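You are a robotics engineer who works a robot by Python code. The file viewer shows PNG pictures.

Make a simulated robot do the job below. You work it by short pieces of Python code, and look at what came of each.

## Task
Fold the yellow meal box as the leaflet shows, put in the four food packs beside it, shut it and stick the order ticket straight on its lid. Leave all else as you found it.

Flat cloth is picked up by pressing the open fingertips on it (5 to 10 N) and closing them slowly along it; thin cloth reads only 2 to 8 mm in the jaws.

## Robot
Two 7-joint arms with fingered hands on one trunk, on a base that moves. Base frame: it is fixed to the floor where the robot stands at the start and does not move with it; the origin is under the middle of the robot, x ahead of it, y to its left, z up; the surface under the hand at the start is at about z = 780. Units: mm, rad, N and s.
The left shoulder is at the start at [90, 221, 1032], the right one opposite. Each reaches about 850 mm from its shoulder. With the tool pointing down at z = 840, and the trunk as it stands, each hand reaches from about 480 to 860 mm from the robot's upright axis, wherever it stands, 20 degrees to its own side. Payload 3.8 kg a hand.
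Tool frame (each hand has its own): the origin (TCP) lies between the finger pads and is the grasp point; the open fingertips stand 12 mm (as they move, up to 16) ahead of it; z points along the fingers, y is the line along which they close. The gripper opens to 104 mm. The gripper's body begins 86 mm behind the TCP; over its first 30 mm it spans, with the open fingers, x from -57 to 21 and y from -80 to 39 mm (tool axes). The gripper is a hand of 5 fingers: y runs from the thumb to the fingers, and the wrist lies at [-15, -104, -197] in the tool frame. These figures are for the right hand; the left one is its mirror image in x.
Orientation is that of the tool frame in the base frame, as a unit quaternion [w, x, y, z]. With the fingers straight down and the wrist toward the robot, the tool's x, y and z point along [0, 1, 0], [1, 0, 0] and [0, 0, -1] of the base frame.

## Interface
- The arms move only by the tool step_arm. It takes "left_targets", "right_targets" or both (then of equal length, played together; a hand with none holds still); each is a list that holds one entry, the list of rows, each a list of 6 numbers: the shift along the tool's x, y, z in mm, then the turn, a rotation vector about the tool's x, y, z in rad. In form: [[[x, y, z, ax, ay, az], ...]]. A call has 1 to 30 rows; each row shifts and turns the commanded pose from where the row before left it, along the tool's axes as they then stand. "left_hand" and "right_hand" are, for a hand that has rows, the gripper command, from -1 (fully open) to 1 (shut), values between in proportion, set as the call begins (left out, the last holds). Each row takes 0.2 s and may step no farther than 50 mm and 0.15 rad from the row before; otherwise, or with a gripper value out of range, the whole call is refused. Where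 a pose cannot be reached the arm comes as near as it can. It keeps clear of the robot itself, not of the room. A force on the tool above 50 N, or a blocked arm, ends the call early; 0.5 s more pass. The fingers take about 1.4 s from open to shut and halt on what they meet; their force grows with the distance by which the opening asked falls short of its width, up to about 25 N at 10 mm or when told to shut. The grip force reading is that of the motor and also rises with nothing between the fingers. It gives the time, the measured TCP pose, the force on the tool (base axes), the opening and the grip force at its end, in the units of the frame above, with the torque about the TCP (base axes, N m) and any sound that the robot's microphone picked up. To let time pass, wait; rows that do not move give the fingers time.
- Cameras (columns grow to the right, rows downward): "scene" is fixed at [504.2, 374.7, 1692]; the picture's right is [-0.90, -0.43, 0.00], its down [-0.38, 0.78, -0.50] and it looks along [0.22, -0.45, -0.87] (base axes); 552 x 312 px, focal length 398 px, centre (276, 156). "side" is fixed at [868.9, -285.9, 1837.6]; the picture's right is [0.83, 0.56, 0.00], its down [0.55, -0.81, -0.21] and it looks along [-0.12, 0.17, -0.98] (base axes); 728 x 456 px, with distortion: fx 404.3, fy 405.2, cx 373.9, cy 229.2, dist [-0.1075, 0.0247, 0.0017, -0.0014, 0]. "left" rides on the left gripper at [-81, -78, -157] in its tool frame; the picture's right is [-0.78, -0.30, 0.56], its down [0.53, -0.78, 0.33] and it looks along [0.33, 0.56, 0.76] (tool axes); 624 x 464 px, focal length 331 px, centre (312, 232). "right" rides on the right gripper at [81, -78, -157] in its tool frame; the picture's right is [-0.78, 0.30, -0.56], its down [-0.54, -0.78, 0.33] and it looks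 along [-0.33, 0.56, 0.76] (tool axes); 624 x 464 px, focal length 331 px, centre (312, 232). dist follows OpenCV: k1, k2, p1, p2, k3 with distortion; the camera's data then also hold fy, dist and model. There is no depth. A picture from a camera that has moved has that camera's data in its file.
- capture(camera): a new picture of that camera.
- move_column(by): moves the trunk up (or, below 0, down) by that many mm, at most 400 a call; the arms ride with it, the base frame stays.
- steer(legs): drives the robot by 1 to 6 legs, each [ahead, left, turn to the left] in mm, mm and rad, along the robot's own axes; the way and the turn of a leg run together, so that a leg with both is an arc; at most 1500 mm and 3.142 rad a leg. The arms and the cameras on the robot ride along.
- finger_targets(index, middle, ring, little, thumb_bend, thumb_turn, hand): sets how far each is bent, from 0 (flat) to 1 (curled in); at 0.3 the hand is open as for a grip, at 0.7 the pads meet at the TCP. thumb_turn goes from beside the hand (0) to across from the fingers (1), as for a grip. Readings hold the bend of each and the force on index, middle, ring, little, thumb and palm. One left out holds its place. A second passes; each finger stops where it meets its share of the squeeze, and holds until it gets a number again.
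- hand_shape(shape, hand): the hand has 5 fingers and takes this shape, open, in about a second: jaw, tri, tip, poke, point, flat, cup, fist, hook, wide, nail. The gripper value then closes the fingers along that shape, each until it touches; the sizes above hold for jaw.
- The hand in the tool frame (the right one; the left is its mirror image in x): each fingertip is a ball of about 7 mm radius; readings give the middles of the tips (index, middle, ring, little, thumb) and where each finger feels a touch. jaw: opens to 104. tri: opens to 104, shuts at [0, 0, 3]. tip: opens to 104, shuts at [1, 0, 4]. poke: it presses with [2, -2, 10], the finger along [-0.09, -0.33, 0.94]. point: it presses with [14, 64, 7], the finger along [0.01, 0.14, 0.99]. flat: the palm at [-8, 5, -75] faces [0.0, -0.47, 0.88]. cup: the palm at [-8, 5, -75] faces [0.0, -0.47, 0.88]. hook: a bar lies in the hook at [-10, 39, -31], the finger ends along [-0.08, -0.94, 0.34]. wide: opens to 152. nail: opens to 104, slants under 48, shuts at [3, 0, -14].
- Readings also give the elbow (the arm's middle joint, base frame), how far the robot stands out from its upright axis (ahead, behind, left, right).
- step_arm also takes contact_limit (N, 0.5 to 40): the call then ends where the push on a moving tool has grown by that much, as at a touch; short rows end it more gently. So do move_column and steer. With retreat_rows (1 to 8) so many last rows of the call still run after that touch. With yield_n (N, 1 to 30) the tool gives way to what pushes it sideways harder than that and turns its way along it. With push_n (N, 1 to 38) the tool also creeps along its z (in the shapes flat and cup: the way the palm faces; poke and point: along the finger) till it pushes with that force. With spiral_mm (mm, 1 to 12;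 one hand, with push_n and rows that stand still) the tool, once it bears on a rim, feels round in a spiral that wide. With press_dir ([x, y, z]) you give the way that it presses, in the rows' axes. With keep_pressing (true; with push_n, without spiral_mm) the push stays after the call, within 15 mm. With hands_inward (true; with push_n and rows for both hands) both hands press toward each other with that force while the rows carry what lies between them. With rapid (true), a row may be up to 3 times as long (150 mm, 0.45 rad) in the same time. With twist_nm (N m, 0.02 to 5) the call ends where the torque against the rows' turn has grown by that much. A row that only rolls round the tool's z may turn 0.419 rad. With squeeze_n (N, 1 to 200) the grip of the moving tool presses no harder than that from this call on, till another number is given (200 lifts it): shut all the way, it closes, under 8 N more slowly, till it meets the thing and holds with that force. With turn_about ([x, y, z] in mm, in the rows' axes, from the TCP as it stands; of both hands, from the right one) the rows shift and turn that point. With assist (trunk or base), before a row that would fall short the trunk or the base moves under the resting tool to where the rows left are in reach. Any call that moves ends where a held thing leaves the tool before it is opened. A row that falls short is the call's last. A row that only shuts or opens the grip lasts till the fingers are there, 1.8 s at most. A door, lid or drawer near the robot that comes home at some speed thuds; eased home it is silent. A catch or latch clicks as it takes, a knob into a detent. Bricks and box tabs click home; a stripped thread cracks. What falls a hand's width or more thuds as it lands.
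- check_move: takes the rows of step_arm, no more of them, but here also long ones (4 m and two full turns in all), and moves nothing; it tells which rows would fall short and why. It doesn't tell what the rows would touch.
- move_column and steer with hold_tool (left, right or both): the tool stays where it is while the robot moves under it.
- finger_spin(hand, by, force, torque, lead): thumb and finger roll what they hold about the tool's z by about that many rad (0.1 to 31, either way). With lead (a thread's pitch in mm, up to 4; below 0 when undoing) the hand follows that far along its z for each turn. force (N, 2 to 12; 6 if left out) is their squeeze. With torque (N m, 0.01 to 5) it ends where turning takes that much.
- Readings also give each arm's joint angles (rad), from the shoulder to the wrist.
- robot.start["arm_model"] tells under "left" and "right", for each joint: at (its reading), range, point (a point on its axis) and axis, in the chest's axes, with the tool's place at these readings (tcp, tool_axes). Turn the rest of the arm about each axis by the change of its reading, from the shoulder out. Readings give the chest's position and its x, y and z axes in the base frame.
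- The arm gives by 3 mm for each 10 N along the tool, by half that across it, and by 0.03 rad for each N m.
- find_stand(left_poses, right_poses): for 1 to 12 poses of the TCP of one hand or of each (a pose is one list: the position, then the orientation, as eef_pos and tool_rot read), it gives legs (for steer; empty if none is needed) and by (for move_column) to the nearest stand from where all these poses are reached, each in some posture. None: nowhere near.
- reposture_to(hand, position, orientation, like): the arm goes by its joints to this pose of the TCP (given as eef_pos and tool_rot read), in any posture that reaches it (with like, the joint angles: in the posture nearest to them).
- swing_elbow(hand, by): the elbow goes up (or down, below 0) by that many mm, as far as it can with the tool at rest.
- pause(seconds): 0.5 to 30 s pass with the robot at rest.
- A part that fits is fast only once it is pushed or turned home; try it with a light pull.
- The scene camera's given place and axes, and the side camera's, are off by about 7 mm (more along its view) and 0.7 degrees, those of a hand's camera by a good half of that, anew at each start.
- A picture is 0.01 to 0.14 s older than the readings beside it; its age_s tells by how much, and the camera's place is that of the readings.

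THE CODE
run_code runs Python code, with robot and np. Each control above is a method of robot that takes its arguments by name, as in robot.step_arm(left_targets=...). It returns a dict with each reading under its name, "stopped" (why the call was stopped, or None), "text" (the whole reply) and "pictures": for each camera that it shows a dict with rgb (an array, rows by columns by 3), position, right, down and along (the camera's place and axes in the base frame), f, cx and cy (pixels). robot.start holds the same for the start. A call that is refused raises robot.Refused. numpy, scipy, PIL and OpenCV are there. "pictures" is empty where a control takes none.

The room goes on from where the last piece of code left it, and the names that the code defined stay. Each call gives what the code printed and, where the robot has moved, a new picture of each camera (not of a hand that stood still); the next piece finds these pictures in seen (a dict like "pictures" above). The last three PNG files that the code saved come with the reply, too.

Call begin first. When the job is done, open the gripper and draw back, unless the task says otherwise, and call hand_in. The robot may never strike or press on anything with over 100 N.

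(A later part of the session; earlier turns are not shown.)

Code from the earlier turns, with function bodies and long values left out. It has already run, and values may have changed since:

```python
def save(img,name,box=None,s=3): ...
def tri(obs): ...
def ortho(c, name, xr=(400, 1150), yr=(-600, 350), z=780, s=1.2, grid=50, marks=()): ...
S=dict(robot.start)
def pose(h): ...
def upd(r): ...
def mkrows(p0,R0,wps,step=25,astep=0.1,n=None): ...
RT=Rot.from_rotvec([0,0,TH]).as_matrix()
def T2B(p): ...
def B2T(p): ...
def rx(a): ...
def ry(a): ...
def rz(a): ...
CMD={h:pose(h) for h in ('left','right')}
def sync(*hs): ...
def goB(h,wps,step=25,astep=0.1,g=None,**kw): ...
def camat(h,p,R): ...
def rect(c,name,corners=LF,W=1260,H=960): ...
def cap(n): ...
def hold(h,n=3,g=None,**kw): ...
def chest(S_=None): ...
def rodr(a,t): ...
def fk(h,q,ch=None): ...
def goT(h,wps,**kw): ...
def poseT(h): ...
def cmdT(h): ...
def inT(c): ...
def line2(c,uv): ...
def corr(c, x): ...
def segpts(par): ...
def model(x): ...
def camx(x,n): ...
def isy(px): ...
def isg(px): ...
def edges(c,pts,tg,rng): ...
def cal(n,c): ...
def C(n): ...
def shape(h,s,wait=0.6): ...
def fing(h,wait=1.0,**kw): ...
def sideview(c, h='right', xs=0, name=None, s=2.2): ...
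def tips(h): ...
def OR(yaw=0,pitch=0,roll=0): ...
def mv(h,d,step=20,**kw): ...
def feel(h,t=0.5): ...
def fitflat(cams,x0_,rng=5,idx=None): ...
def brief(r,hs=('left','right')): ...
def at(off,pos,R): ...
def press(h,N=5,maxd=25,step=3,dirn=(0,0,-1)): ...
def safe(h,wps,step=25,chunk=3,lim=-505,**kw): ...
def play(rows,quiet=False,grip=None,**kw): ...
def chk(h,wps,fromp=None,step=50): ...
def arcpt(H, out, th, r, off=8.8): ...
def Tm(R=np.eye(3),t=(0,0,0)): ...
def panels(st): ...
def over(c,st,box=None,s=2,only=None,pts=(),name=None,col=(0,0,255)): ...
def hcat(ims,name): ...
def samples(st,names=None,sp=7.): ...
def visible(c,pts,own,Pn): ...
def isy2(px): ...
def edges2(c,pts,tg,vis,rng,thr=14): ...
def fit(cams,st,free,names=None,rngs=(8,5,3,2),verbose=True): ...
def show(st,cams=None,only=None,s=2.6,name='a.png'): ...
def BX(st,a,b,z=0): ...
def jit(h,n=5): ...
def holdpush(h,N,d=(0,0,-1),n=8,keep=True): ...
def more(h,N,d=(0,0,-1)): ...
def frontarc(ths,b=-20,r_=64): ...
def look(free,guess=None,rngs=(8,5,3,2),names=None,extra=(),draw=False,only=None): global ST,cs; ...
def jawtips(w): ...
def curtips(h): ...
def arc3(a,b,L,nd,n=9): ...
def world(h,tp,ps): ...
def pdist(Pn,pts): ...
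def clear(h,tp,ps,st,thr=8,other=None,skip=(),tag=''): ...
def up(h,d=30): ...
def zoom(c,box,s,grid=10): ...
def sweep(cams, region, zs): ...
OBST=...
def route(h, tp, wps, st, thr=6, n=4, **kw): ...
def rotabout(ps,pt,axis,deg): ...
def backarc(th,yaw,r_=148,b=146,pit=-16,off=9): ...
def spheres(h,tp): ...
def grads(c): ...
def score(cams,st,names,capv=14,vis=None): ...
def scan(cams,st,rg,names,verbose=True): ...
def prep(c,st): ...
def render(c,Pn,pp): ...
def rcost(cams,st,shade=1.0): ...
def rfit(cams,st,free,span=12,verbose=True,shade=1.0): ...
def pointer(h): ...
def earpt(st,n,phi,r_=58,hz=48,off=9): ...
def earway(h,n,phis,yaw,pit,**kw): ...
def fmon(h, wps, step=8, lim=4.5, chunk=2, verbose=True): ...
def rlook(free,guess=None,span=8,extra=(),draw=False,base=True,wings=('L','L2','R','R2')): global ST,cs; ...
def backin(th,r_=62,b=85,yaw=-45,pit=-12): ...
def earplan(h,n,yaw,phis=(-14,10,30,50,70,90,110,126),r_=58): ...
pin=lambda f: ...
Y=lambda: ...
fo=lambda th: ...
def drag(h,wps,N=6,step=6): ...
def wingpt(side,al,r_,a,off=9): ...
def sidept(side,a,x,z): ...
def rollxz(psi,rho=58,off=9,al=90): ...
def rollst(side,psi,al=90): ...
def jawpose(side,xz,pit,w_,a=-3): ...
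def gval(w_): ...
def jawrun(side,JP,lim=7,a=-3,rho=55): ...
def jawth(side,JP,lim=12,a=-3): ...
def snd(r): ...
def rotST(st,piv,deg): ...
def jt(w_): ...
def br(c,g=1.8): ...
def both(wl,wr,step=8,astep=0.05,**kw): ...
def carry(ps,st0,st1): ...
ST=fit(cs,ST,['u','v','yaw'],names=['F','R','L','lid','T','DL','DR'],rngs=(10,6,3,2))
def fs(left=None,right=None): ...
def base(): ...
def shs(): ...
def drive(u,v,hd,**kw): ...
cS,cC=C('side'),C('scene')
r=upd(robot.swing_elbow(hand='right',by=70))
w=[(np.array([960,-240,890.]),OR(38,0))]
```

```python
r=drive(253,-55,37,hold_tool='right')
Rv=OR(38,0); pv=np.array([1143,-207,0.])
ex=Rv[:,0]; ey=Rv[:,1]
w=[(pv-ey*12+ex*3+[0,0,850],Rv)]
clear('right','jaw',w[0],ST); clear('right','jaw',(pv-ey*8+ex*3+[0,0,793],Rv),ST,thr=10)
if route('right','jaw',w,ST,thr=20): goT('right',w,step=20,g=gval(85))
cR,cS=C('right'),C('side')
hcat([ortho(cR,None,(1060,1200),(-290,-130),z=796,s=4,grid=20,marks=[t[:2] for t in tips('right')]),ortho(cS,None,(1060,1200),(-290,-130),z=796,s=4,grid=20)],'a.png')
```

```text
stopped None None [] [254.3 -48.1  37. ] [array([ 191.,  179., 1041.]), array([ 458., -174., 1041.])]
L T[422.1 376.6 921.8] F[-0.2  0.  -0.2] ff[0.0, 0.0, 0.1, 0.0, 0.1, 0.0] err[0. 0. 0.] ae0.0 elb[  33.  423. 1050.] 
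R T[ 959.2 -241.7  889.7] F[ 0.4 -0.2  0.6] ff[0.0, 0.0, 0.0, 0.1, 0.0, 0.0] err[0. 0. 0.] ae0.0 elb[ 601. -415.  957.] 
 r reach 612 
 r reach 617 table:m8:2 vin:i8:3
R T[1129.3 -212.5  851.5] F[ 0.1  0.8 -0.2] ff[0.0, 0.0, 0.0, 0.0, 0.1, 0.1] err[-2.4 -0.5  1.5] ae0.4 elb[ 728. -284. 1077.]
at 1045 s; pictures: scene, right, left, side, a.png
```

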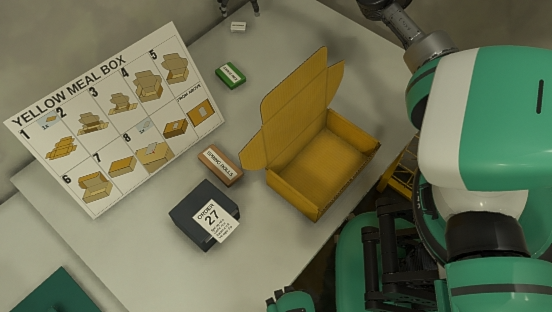

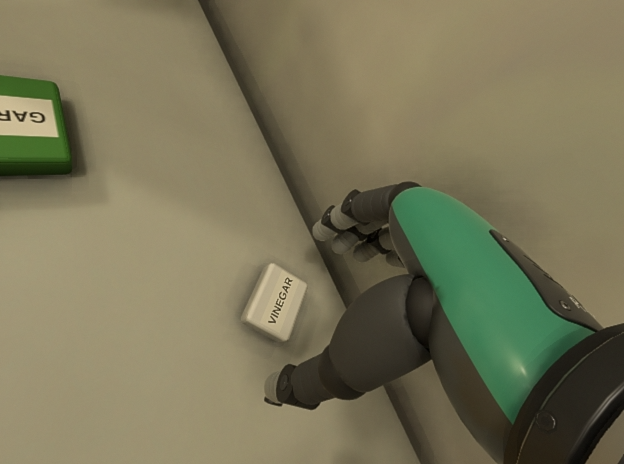

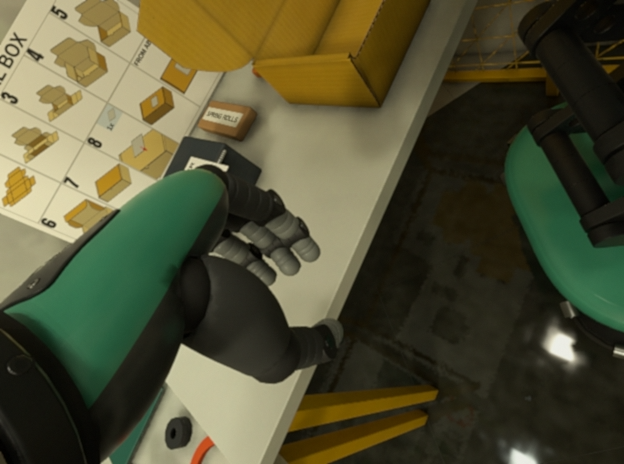

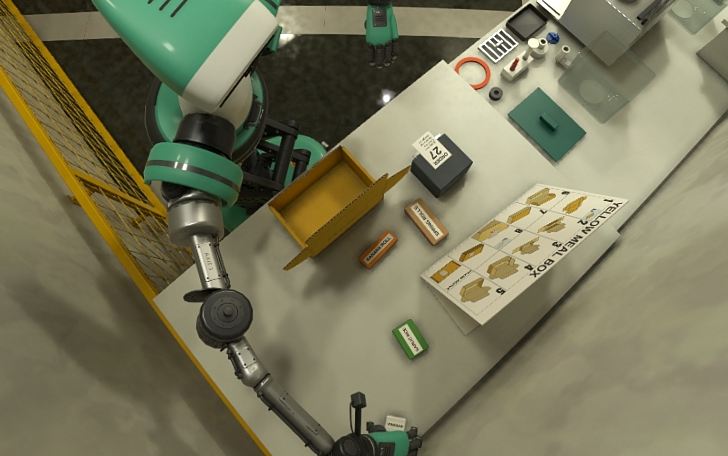

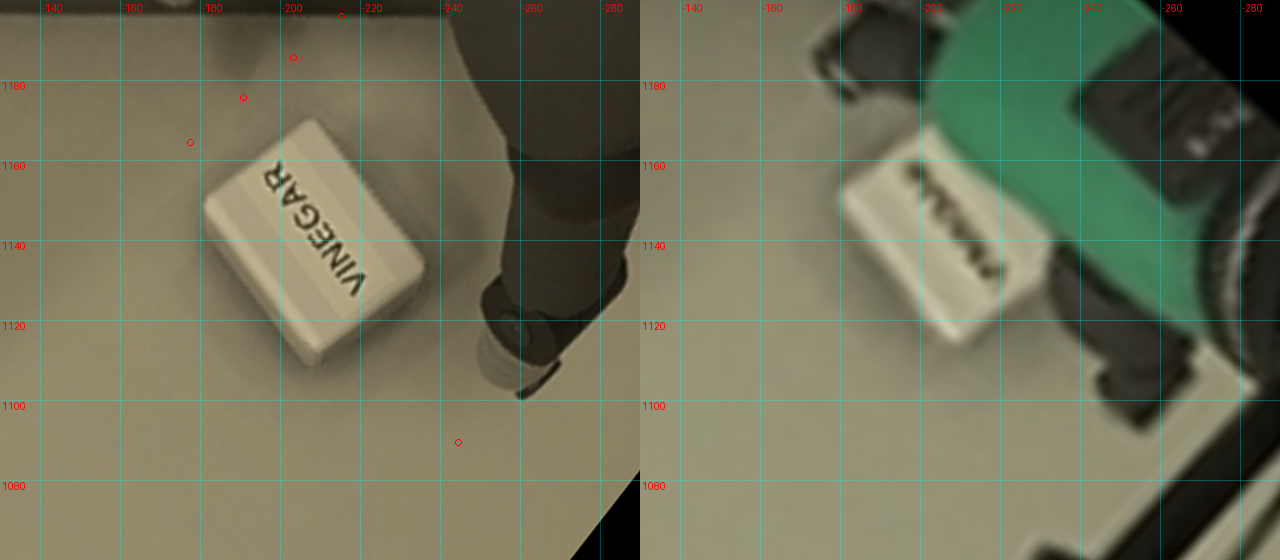

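```python
p,R=cmdT('right')
r=goT('right',[(np.array([p[0],p[1],812.]),R)],step=15,quiet=True)
r=goT('right',[(np.array([p[0],p[1],793.]),R)],step=4,contact_limit=3)
print(tips('right').round(1).tolist())
for w_ in (70,58,50,43):
    r=hold('right',3,g=gval(w_),quiet=True); print(w_,r['right_width'],r['right_finger forces'],B2T(r['right_contact_force']).round(1))
print(tips('right').round(1).tolist())
```

```text
R T[1131.9 -213.1  791.8] F[1.  0.1 0.8] ff[0.0, 0.4, 0.0, 0.1, 0.0, 0.0] err[ 0.2 -1.1 -1.2] ae0.3 elb[ 733. -272. 1046.] [None, [-6.5, 51.2, 12.5], None, None, None]
[[1167.1, -178.2, 787.8], [1178.3, -191.6, 787.5], [1188.4, -204.2, 790.8], [1198.4, -216.1, 808.1], [1092.0, -245.1, 789.2]]
70 70.2 [0.0, 0.4, 0.0, 0.0, 0.0, 0.0] [0.7 0.6 1.1]
58 58.5 [0.1, 0.0, 0.0, 0.0, 0.0, 0.0] [-0.6 -0.6 -0.5]
50 50.8 [0.1, 0.2, 0.1, 0.0, 0.1, 0.1] [0.2 0.4 0.1]
43 45.0 [3.7, 3.0, 1.6, 0.0, 6.5, 0.0] [ 0.3 -0.3  0.5]
[[1151.3, -190.4, 788.3], [1162.3, -203.4, 787.4], [1170.0, -218.1, 792.1], [1179.3, -230.6, 803.9], [1107.9, -231.7, 789.2]]
at 1053 s; pictures: scene, right, side
```

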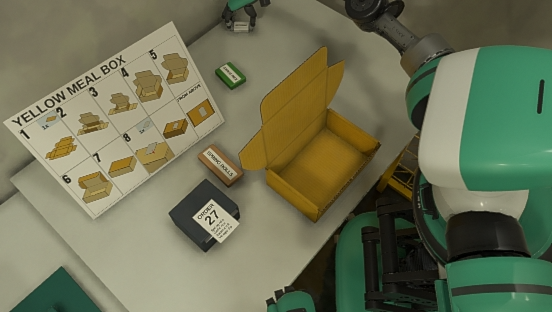

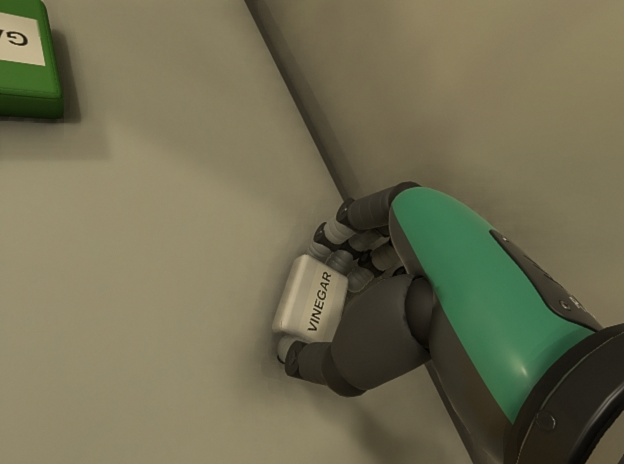

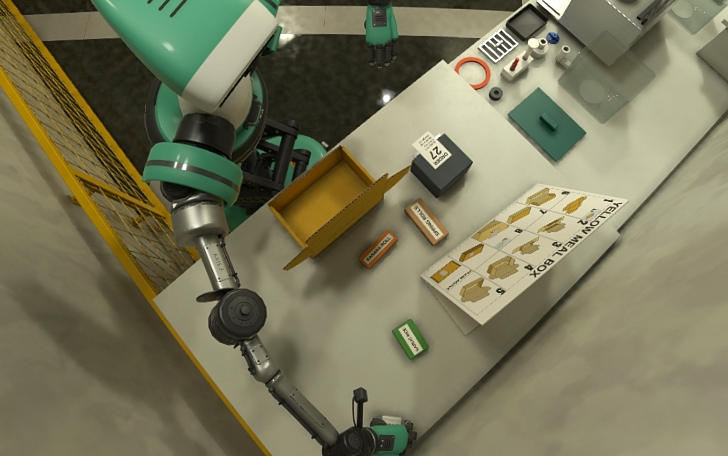

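```python
def safe2(h,wps,step=20,chunk=3,zmin=900,vmin=-500,**kw):
    rows=mkrows(*CMD[h],[(T2B(p),RT@R) for p,R in wps],step,0.09)
    for i in range(0,len(rows),chunk):
        r=play({h:rows[i:i+chunk]},quiet=True,**kw)
        if r['stopped']: return r
        e=B2T(S[h+'_elbow'])
        if h=='right' and e[1]<vmin-35: print('ELBOW near wall',e); return dict(r,stopped='elbow')
        if e[2]<zmin+15 and e[0]>430:
            r2=upd(robot.swing_elbow(hand=h,by=45)); print('swing up',B2T(r2[h+'_elbow']).round())
        elif h=='right' and e[1]<vmin+25 and (e[2]>zmin+70 or e[0]<400):
            r2=upd(robot.swing_elbow(hand=h,by=-40)); print('swing down',B2T(r2[h+'_elbow']).round())
    brief(r,[h]); return r
p,R=cmdT('right')
r=goT('right',[(p+[-3,0,30],R)],step=10); print(r['right_finger forces'])
cR=C('right'); save(cR,'a.png') if False else None
Rs=OR(45,0); w=[(np.array([1020,-235,835.]),R),(np.array([865,-235,825.]),Rs)]
if route('right',jawtips(45),w,ST,thr=15): r=safe2('right',w)
```

```text
R T[1128.9 -214.9  822.7] F[-0.3 -0.8 -0.9] ff[3.1, 2.6, 1.1, 0.0, 5.8, 0.0] err[ 0.2 -2.8 -0.3] ae0.3 elb[ 728. -282. 1066.] [[5.7, 25.1, 4.0], [-10.9, 24.7, 3.9], [-22.2, 25.7, 0.4], None, [-0.4, -25.3, 3.7]]
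[3.1, 2.6, 1.1, 0.0, 5.8, 0.0]
swing up [ 540. -440.  953.]
R T[ 861.8 -232.8  826.6] F[ 0.6 -0.7  0.1] ff[2.5, 2.3, 1.2, 0.0, 5.0, 0.1] err[-3.2  2.2  1.6] ae0.3 elb[ 508. -443.  938.] [[5.9, 25.5, 3.4], [-10.7, 24.4, 4.1], [-21.6, 26.0, 0.0], None, [0.0, -25.9, 2.9]]
at 1061 s; pictures: scene, right, side
```

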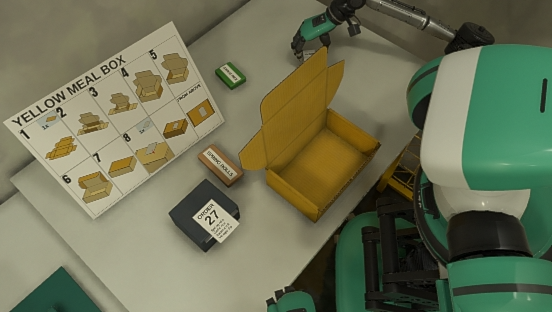

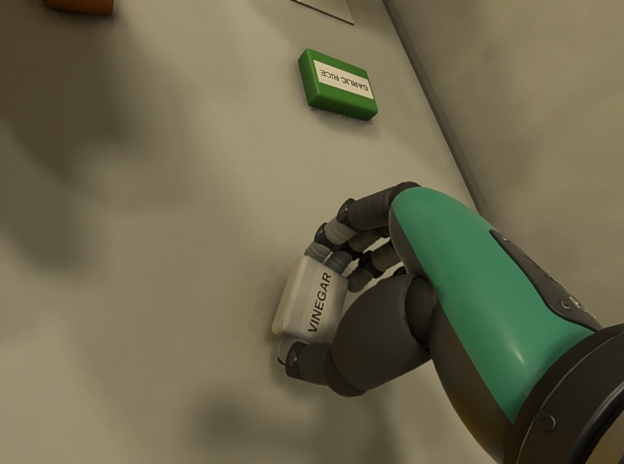

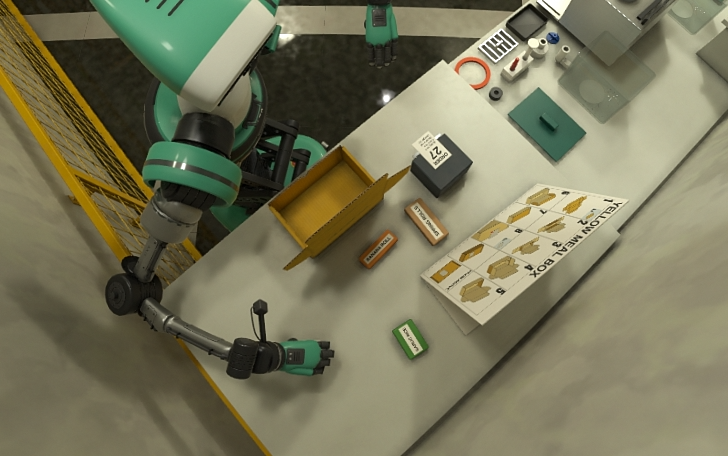

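```python
def putdown(h,z,wopen,lift=45):
    p,R=cmdT(h); 
    if p[2]>z+14: goT(h,[(np.array([p[0],p[1],z+12]),R)],step=12,quiet=True)
    r=goT(h,[(np.array([p[0],p[1],z-3.]),R)],step=3,contact_limit=1.5,quiet=True)
    r=hold(h,2,quiet=True); print('down at',B2T(r[h+'_eef_pos']).round(1),B2T(r[h+'_contact_force']).round(1),r[h+'_finger forces'])
    r=hold(h,4,g=gval(wopen),quiet=True); print('open',r[h+'_width'],r[h+'_finger forces'],snd(r))
    p,R=cmdT(h)
    if lift: r=goT(h,[(p+[0,0,lift],R)],step=10,quiet=True); print(snd(r))
    return p,R
pv,Rv=putdown('right',792,72)
Rr=OR(80.5,0); pr=np.array([1018,-41,0.])+Rr[:,0]*11
w=[(np.array([930,-170,860.]),OR(60,0)),(pr+[0,0,850],Rr)]
OBST['vin']=((830,-270,780),(900,-200,797))
if route('right','jaw',w,ST,thr=20): r=safe2('right',w,g=None) if False else safe2('right',w)
hold('right',4,g=gval(85),quiet=True)
cR,cS=C('right'),C('side')
hcat([ortho(cR,None,(940,1100),(-120,40),z=800,s=4,grid=20,marks=[t[:2] for t in tips('right')]),ortho(cS,None,(790,950),(-310,-150),z=796,s=4,grid=20)],'a.png')
```

```text
R T[ 866.1 -234.3  792.5] F[ 0.4  0.2 -0.2] ff[2.5, 2.9, 1.3, 0.0, 5.0, 0.1] err[0. 0. 0.] ae0.0 elb[ 502. -445.  931.] [[5.4, 25.8, 3.8], [-11.1, 26.5, 5.6], [-22.1, 25.5, 0.1], None, [-0.3, -24.7, 3.0]]
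  STOP: stopped in row 5 (right hand): the force on the tool changed by as much as was asked; the commanded pose now lies on the row's line, as far along as the tool go {}
down at [ 866.  -234.3  792.6] [0.  0.2 0.5] [2.5, 2.8, 1.3, 0.1, 5.0, 0.1]
open 72.8 [0.1, 0.1, 0.1, 0.1, 0.0, 0.0] []
[]
R T[1006.8  -37.5  850.6] F[ 0.6 -0.  -0.4] ff[0.0, 0.1, 0.0, 0.0, 0.0, 0.1] err[-0.4  1.7  0.6] ae0.2 elb[ 718. -300. 1090.]
at 1075 s; pictures: scene, right, side, a.png
```

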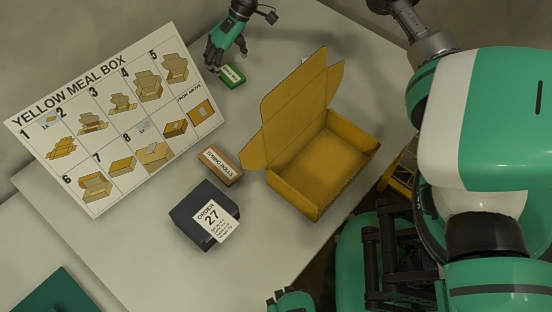

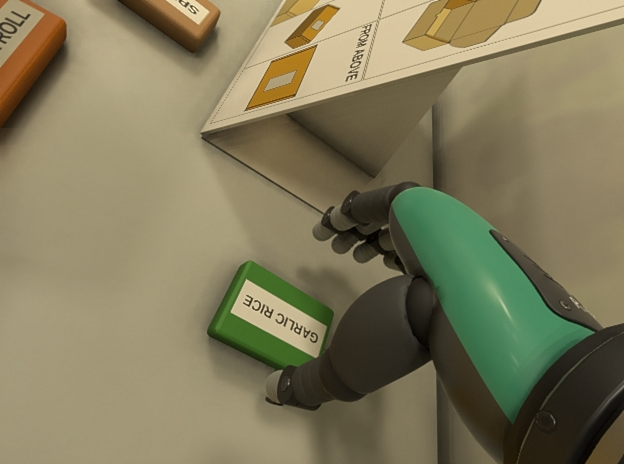

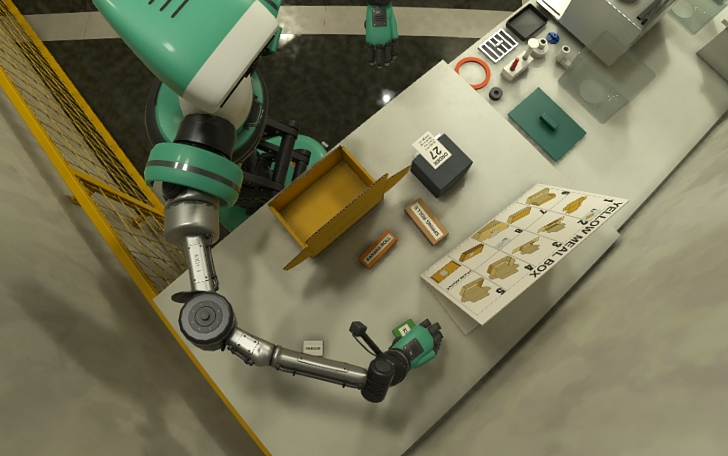

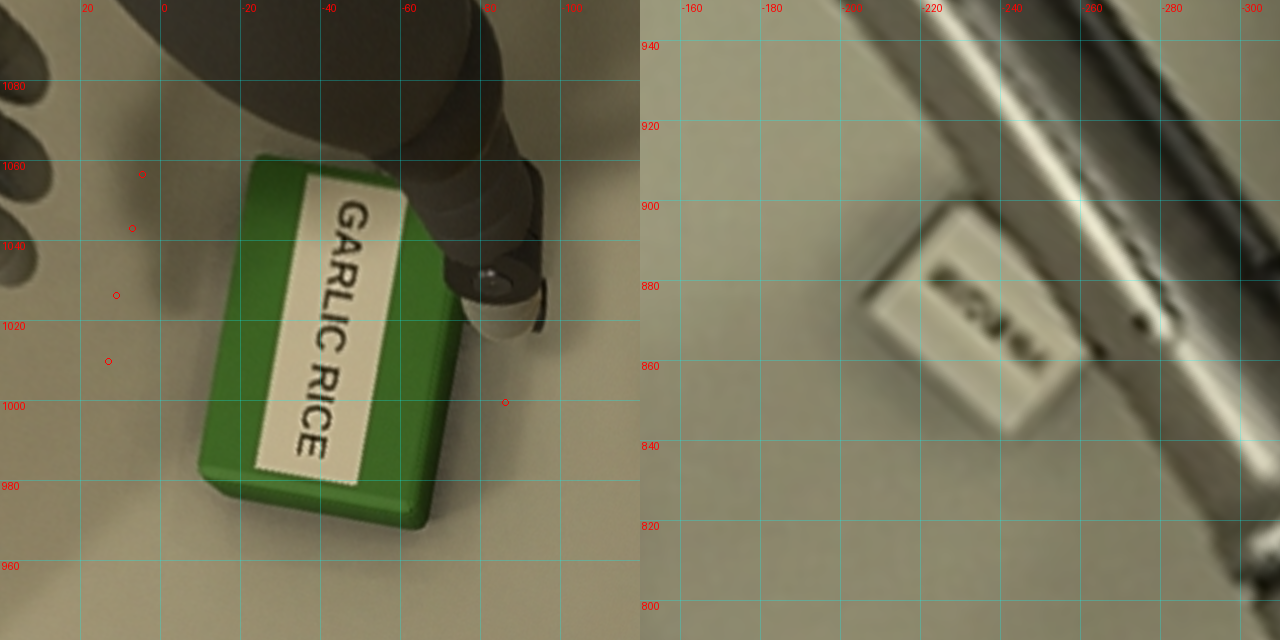

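```python
def grab(h,xy,z,ws,R=None,lift=30):
    p,R0=cmdT(h); R=R0 if R is None else R
    goT(h,[(np.array([xy[0],xy[1],z+26.]),R)],step=12,quiet=True)
    r=goT(h,[(np.array([xy[0],xy[1],z*1.]),R)],step=4,contact_limit=3)
    if B2T(r[h+'_eef_pos'])[2]>z+5: print('stopped high'); return False
    for w_ in ws:
        r=hold(h,3,g=gval(w_),quiet=True); print(w_,r[h+'_width'],r[h+'_finger forces'],B2T(r[h+'_contact_force']).round(1))
    print('grip z',B2T(r[h+'_eef_pos']).round(1))
    if r[h+'_finger forces'][4]<3: print('weak'); return False
    p,R=cmdT(h); r=goT(h,[(p+[0,0,lift],R)],step=10); return True
ok=grab('right',(1006.5,-42),794,(72,60,51))
```

```text
R T[1004.6  -41.5  792.3] F[ 0.1  0.7 -0.2] ff[0.0, 0.1, 0.1, 0.0, 0.1, 0.0] err[-1.9  0.5 -1.7] ae0.1 elb[ 720. -298. 1072.] 
72 71.2 [0.0, 0.0, 0.0, 0.0, 0.0, 0.1] [-0.9  0.3 -0.3]
60 59.8 [0.2, 0.0, 0.1, 0.1, 0.1, 0.1] [ 0.6  0.2 -0.1]
51 52.9 [3.4, 1.9, 1.0, 0.2, 6.4, 0.1] [-1.2  0.9  0.4]
grip z [1004.6  -41.5  792.5]
R T[1003.9  -41.7  823.6] F[ 0.3  0.1 -1. ] ff[2.7, 2.0, 1.3, 0.1, 5.9, 0.0] err[-2.6  0.3 -0.4] ae0.1 elb[ 719. -303. 1081.] [[6.2, 28.9, 4.2], [-11.1, 29.2, 3.7], [-26.5, 27.9, -0.3], None, [-0.2, -28.6, 2.7]]
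at 1082 s; pictures: scene, right, side
```

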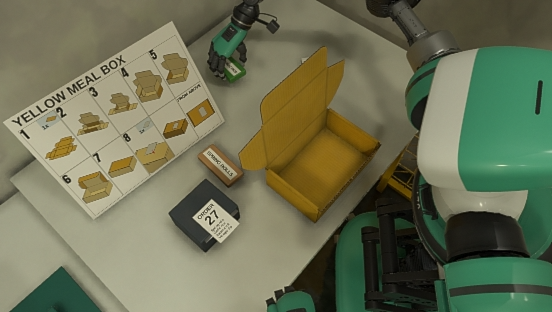

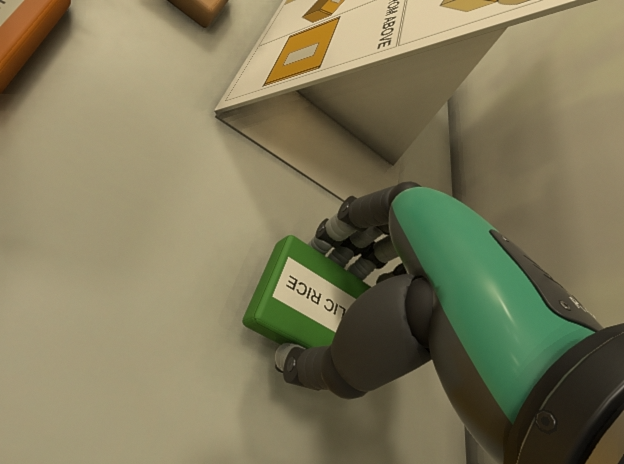

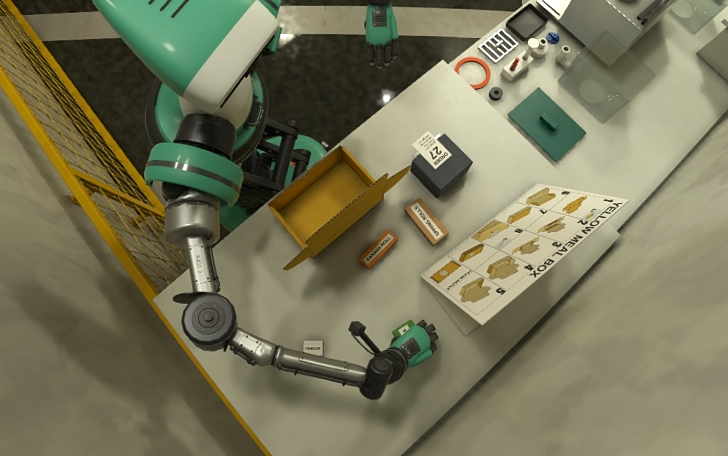

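```python
w=[(np.array([950,-160,860.]),OR(65,0)),(np.array([830,-255,880.]),OR(55,0))]
if route('right',jawtips(53),w,ST,thr=25): r=safe2('right',w)
r=drive(200,-35,base()[2],hold_tool='right')
r=drive(200,-35,8,hold_tool='right')
cs=[C('side'),C('scene')]
ST=fit(cs,ST,['u','v','yaw'],names=['F','R','L','lid','T','DL','DR'],rngs=(8,4,2))
for a_,b_,pit in [(20,-66,0),(16,-66,0),(20,-66,3)]:
    for z in (14,60,110):
        clear('right',jawtips(62),(BX(ST,a_,b_,z),OR(Y()+90,pit)),ST,thr=14,tag=f'{a_},{b_},{pit},{z}',skip=('base','table'))
```

```text
right near: {'rice': (21.0, 'm8', np.float64(0.25))}
R T[ 832.2 -256.3  880. ] F[ 0.2 -0.  -0.8] ff[3.0, 1.8, 0.9, 0.1, 5.7, 0.1] err[ 2.2 -1.3  0. ] ae0.3 elb[ 502. -441.  926.] [[6.2, 28.2, 4.3], [-10.2, 28.5, 3.7], [-26.8, 28.7, -0.3], None, [0.7, -29.0, 3.9]]
stopped None None [] [198.8 -38.9  37.2] [array([ 136.,  191., 1043.]), array([ 402., -162., 1043.])]
L T[368.3 390.1 922.3] F[-0.3  0.2 -0.3] ff[0.0, 0.0, 0.1, 0.1, 0.1, 0.0] err[0. 0. 0.] ae0.0 elb[ -24.  439. 1055.] 
R T[ 830.8 -256.2  879.6] F[ 0.8 -0.5 -1.1] ff[2.9, 1.6, 1.0, 0.1, 5.4, 0.0] err[0. 0. 0.] ae0.0 elb[ 490. -423.  947.] [[5.5, 29.2, 4.3], [-10.3, 29.4, 4.1], [-28.5, 29.1, -0.2], None, [-0.1, -29.2, 3.3]]
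stopped None None [] [202.6 -37.    7.8] [array([ 254.,  194., 1041.]), array([ 316., -244., 1041.])]
L T[554.2 255.3 920.9] F[0.1 0.2 0.5] ff[0.0, 0.1, 0.0, 0.0, 0.0, 0.1] err[0. 0. 0.] ae0.0 elb[ 233.  486. 1052.] 
R T[ 831.3 -252.8  878.1] F[ 0.5 -0.1 -1.4] ff[3.1, 1.7, 0.5, 0.0, 5.4, 0.1] err[0. 0. 0.] ae0.0 elb[ 483. -476. 1111.] [[5.9, 28.8, 4.7], [-11.5, 28.8, 4.0], [-27.0, 28.8, 0.2], None, [-0.1, -29.1, 2.3]]
{'u': 618.1, 'v': 34.5, 'yaw': -1.3} n [219, 295] med 0.62
20,-66,0,14 r reach 353 B:l8:11 BR:t5:-4 R:t5:-3 R1:t3:-9 R2:t5:-10 lid:l3:12
20,-66,0,60 r reach 350 B:l8:14 BR:t8:4 R:t7:1 R1:t7:-6 R2:t7:-7 lid:l8:14
20,-66,0,110 r reach 353 
16,-66,0,14 r reach 349 FR:t4:12 BR:t5:-4 R:t5:-3 R1:t3:-9 R2:t5:-10
16,-66,0,60 r reach 346 BR:t8:4 R:t7:1 R1:t7:-6 R2:t7:-7
16,-66,0,110 r reach 349 
20,-66,3,14 r reach 356 B:l8:11 BR:t5:-2 R:t5:-1 R1:t3:-6 R2:t5:-8 lid:l2:13
20,-66,3,60 r reach 353 B:l8:14 BR:t8:4 R:t7:2 R1:t7:-5 R2:t7:-5 lid:l8:14
20,-66,3,110 r reach 357
at 1094 s; pictures: scene, right, left, side
```

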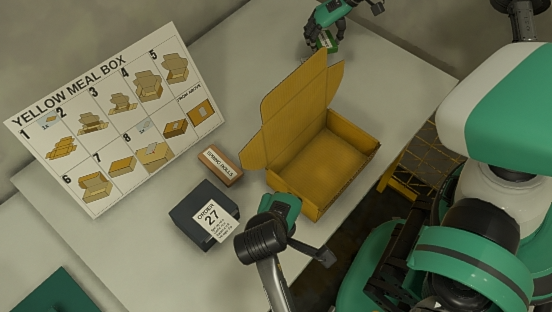

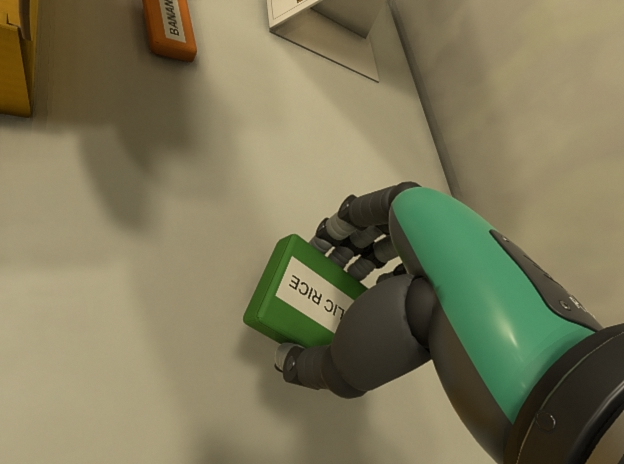

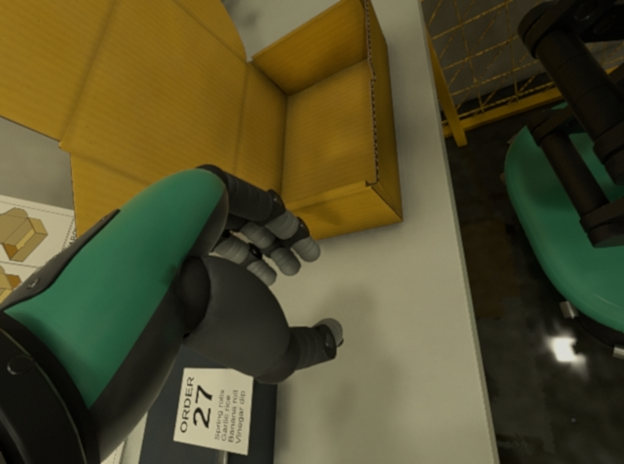

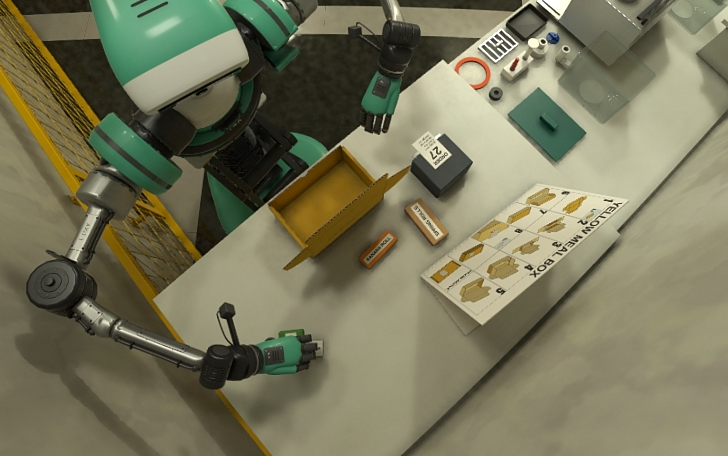

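```python
OBST.pop('rice',None)
Rp=OR(Y()+90,0)
w=[(np.array([730,-265,905.]),OR(62,0)),(BX(ST,-20,-250,135),OR(70,0)),(BX(ST,-10,-150,130),OR(80,0)),(BX(ST,5,-50,125),Rp)]
for z in (14,40,60,90): clear('right',jawtips(62),(BX(ST,18,-50,z),Rp),ST,thr=12,tag=z,skip=('base','table'))
for x in w: clear('right',jawtips(53),x,ST,thr=30)
if route('right',jawtips(53),w,ST,thr=20): r=safe2('right',w)
cs=[C('side'),C('scene'),C('right')]; show(ST,cs,s=2.2)
```

```text
14 r reach 357 BR:t5:12 R1:t3:7 R2:t5:6
40 r reach 354 R1:t5:6 R2:t5:6
60 r reach 353 R1:t7:10 R2:t7:9
90 r reach 354 
 r reach 401 
 r reach 275 
 r reach 294 
 r reach 347 
swing down [ 448. -507. 1065.]
swing down [ 409. -521. 1052.]
swing down [ 385. -527. 1013.]
swing down [ 398. -501.  923.]
swing down [ 413. -473.  888.]
swing up [ 443. -489.  934.]
swing up [ 527. -428.  952.]
R T[621.1 -16.4 907.7] F[ 0.3  0.4 -0.7] ff[3.1, 2.0, 0.9, 0.0, 5.9, 0.1] err[-0.8 -0.8  1.7] ae0.2 elb[ 552. -398.  950.] [[5.8, 28.8, 3.8], [-11.0, 28.9, 4.5], [-27.3, 28.5, 1.3], None, [-1.0, -28.7, 2.8]]
at 1111 s; pictures: scene, right, side, a.png
```

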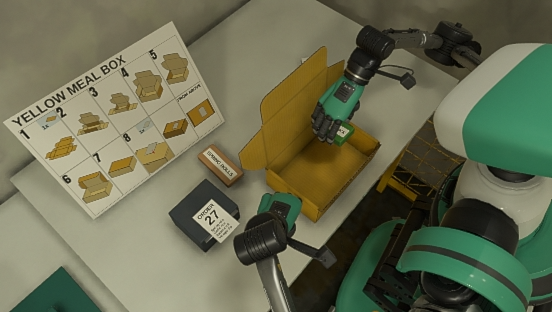

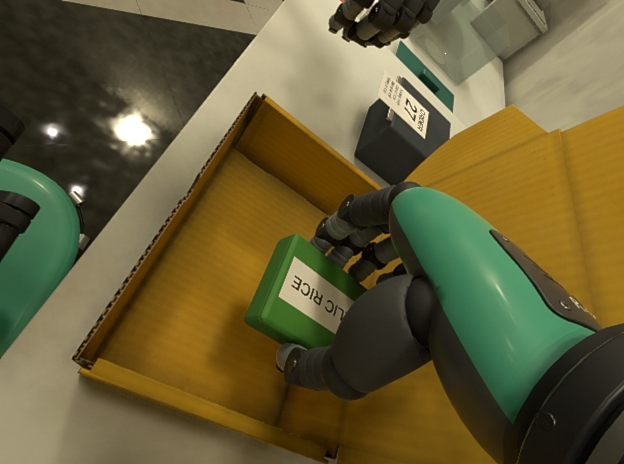

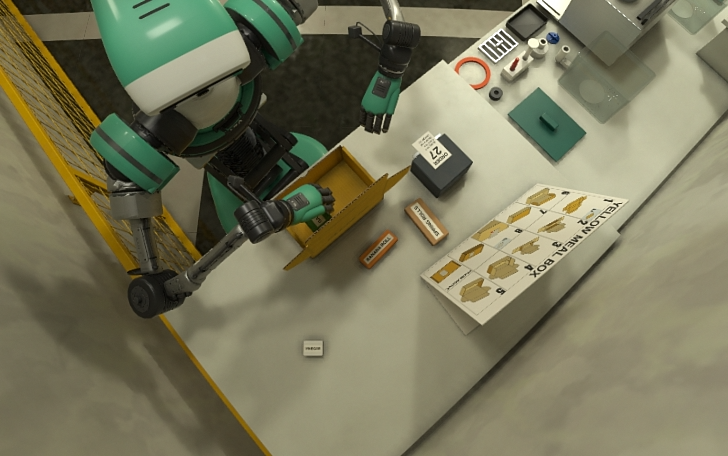

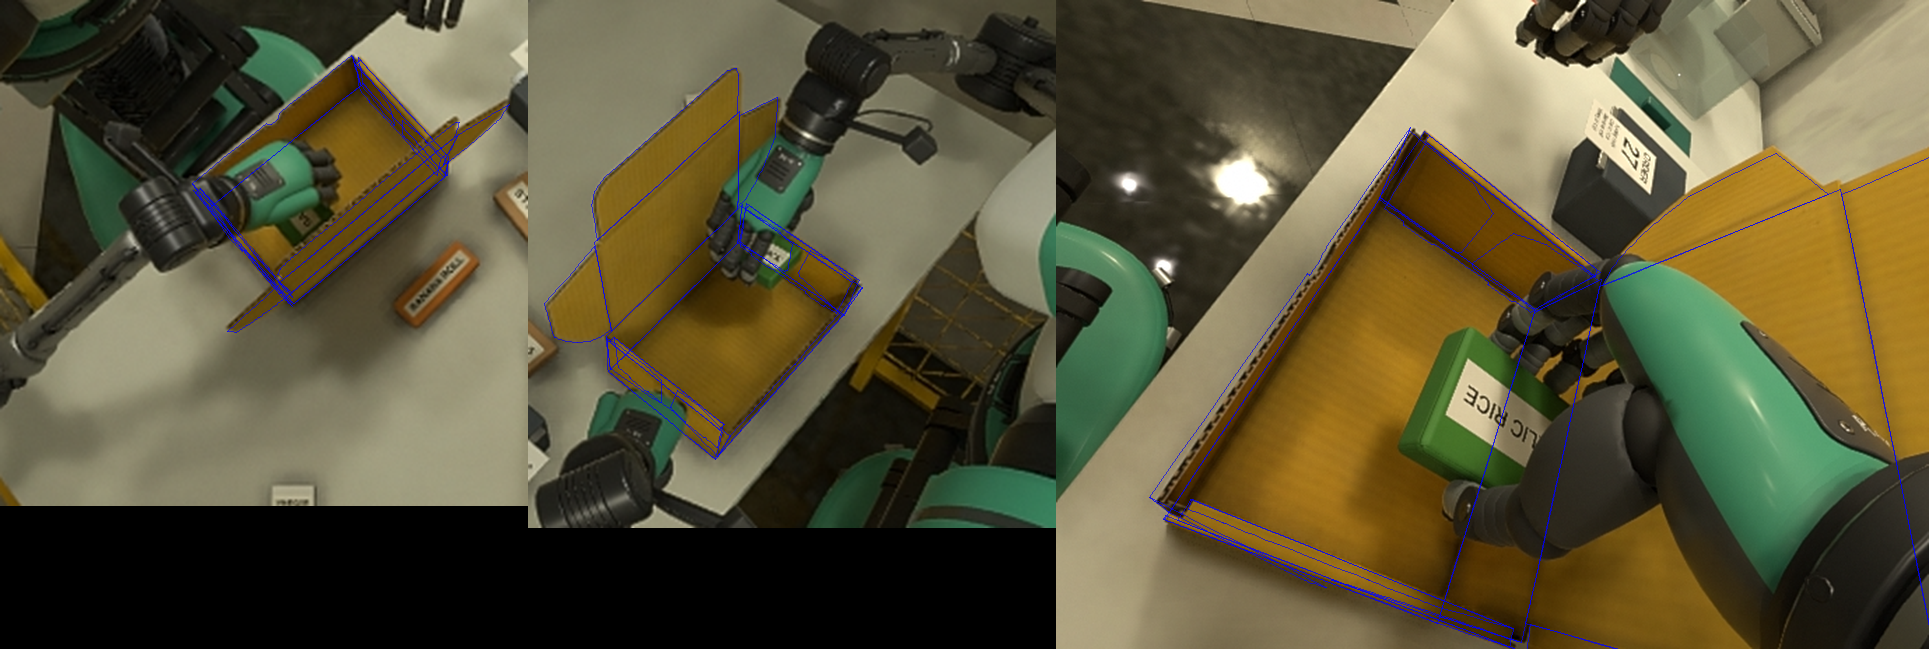

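```python
r=upd(robot.move_column(by=100,hold_tool='both')); print(r['stopped']); sync(); brief(r); print(shs())
ST=fit([C('side'),C('scene')],ST,['u','v','yaw'],names=['F','R','L','lid','T','DL','DR'],rngs=(6,3,2))
Rp=OR(Y()+90,0)
ok=fmon('right',[(BX(ST,17,-50,100),Rp),(BX(ST,17,-50,32),Rp)],step=10,lim=8.5)
if ok: putdown('right',794,62,lift=0)
cs=[C('side'),C('scene'),C('right')]; show(ST,cs,s=2.2)
```

```text
None
L T[554.3 254.5 920.8] F[ 0.2 -0.3 -0.3] ff[0.0, 0.0, 0.0, 0.0, 0.0, 0.0] err[0. 0. 0.] ae0.0 elb[ 226.  482. 1136.] 
R T[620.6 -15.  906.2] F[-0.5 -0.5 -1.2] ff[3.5, 1.7, 0.7, 0.1, 5.7, 0.0] err[0. 0. 0.] ae0.0 elb[ 494. -409. 1029.] [[6.5, 28.4, 3.6], [-11.2, 28.6, 3.6], [-28.0, 28.6, 0.6], None, [0.5, -29.9, 2.5]]
[array([ 218.,  189., 1153.]), array([ 280., -248., 1153.])]
{'u': 618.1, 'v': 34.4, 'yaw': -1.3} n [179, 302] med 0.55
right forces [5.7, 5.7, 5.7, 5.6, 5.7]
R T[635.1 -16.  796.2] F[-0.2  0.4 -0.1] ff[3.2, 2.1, 0.6, 0.1, 5.9, 0.1] err[0. 0. 0.] ae0.0 elb[ 478. -403.  997.] [[5.7, 28.9, 2.9], [-10.3, 29.0, 5.0], [-27.8, 29.0, 0.6], None, [0.5, -28.4, 3.1]]
  STOP: stopped in row 5 (right hand): the force on the tool changed by as much as was asked; the commanded pose now lies on the row's line, as far along as the tool go {}
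down at [635.1 -16.  796.3] [-0.1 -0.8  0.3] [3.2, 2.0, 0.7, 0.1, 6.1, 0.0]
open 63.5 [0.1, 0.1, 0.0, 0.0, 0.1, 0.1] []
at 1122 s; pictures: scene, right, side, a.png
```

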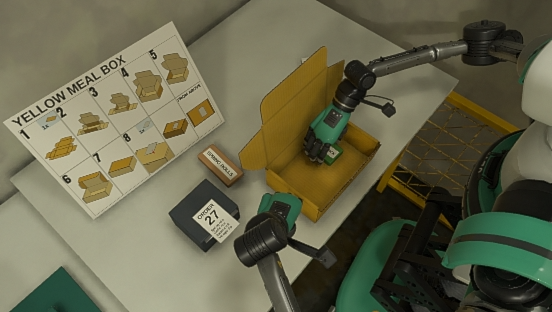

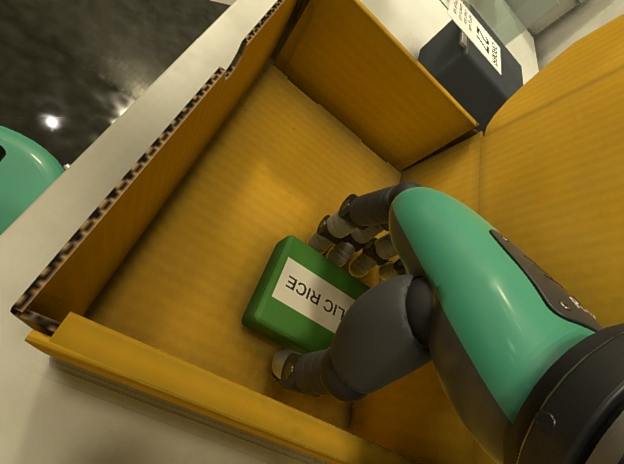

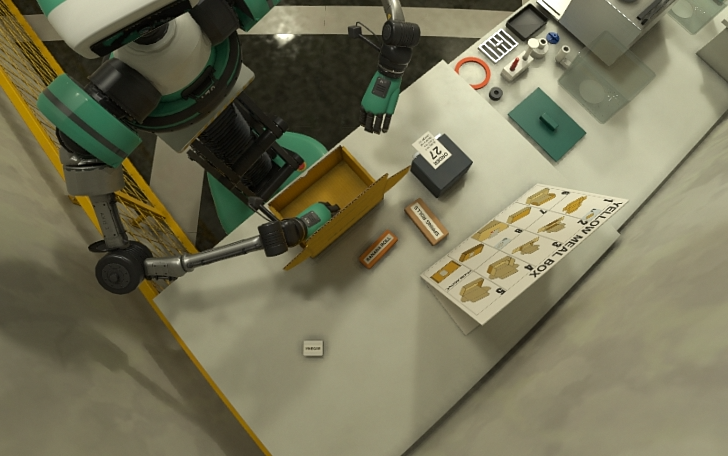

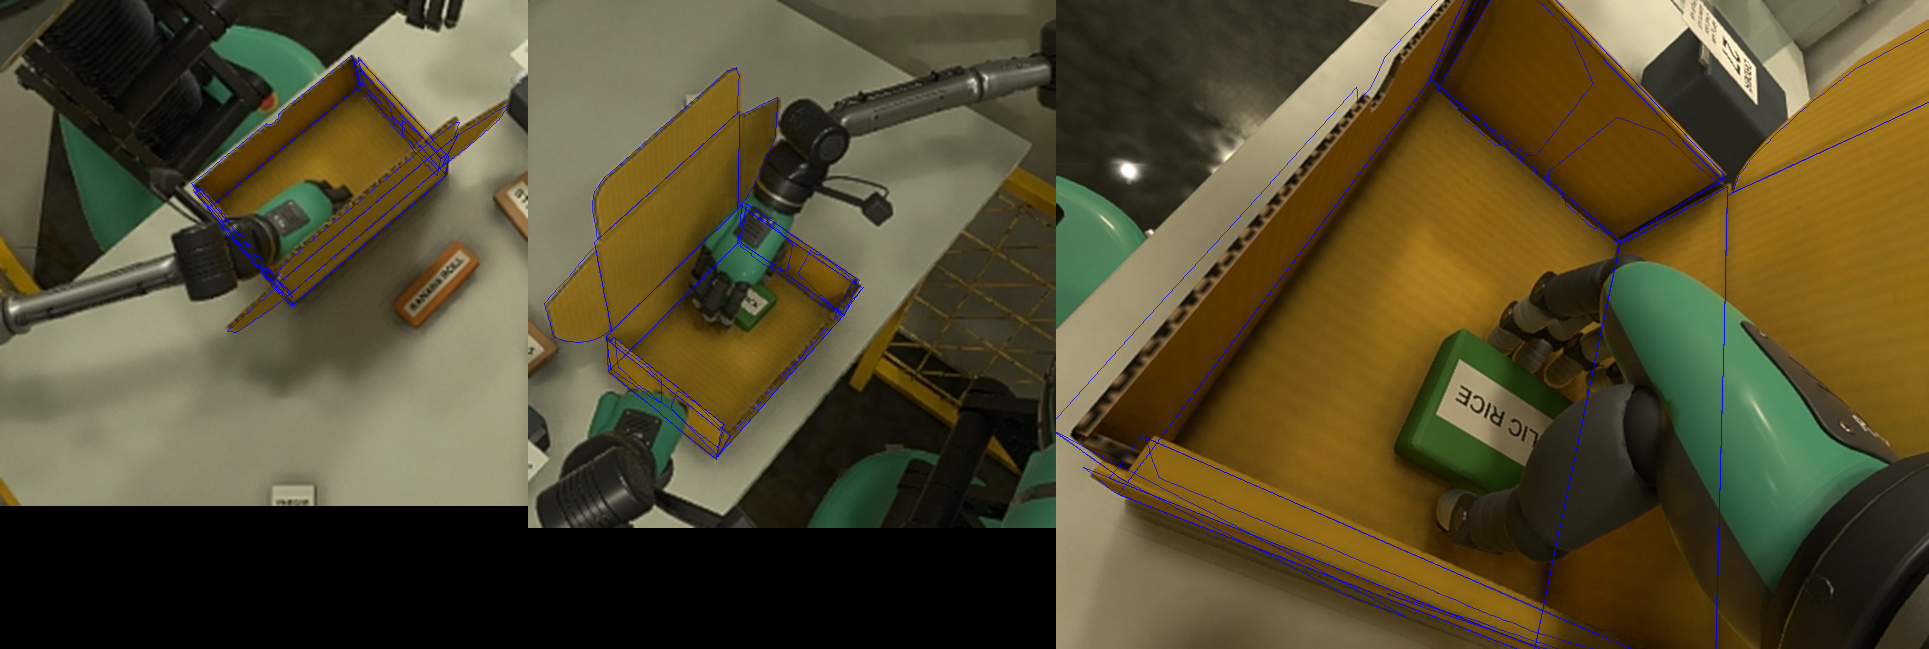

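```python
p,R=cmdT('right')
ok=fmon('right',[(p+[0,0,30],R),(BX(ST,5,-45,120),R)],step=12,lim=3)
r=drive(200,25,base()[2],hold_tool='both')
Rv=OR(45,0); pv=np.array([871.5,-235.5,0.])+Rv[:,0]*3
w=[(BX(ST,-10,-150,125),OR(80,0)),(BX(ST,-10,-250,120),OR(65,0)),(np.array([740,-260,880.]),OR(55,0)),(pv+[0,0,845],Rv)]
if ok and route('right',jawtips(72),w,ST,thr=20): r=safe2('right',w)
hold('right',4,g=gval(76),quiet=True)
cR=C('right')
hcat([ortho(cR,None,(790,950),(-310,-150),z=796,s=4,grid=20,marks=[t[:2] for t in tips('right')])],'a.png')
```

```text
right forces [0.1, 0.1, 0.1, 0.1, 0.0]
stopped None None [] [199.6  24.7   8. ] [array([ 215.,  248., 1151.]), array([ 277., -190., 1151.])]
L T[554.9 253.4 921. ] F[ 0.5 -0.7  0.1] ff[0.0, 0.1, 0.0, 0.1, 0.0, 0.0] err[0. 0. 0.] ae0.0 elb[ 256.  536. 1109.] 
R T[621.3 -12.7 902.9] F[ 0.5  0.2 -0.1] ff[0.0, 0.1, 0.0, 0.0, 0.1, 0.0] err[0. 0. 0.] ae0.0 elb[ 459. -387. 1037.] 
swing down [ 334. -478. 1139.]
swing down [ 283. -477. 1108.]
swing down [ 325. -480. 1119.]
R T[ 868.3 -233.2  846.8] F[ 0.9 -0.3  0.1] ff[0.0, 0.0, 0.0, 0.1, 0.1, 0.0] err[-1.1  0.2  1.8] ae0.2 elb[ 502. -380. 1151.]
at 1144 s; pictures: scene, right, side, a.png
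```

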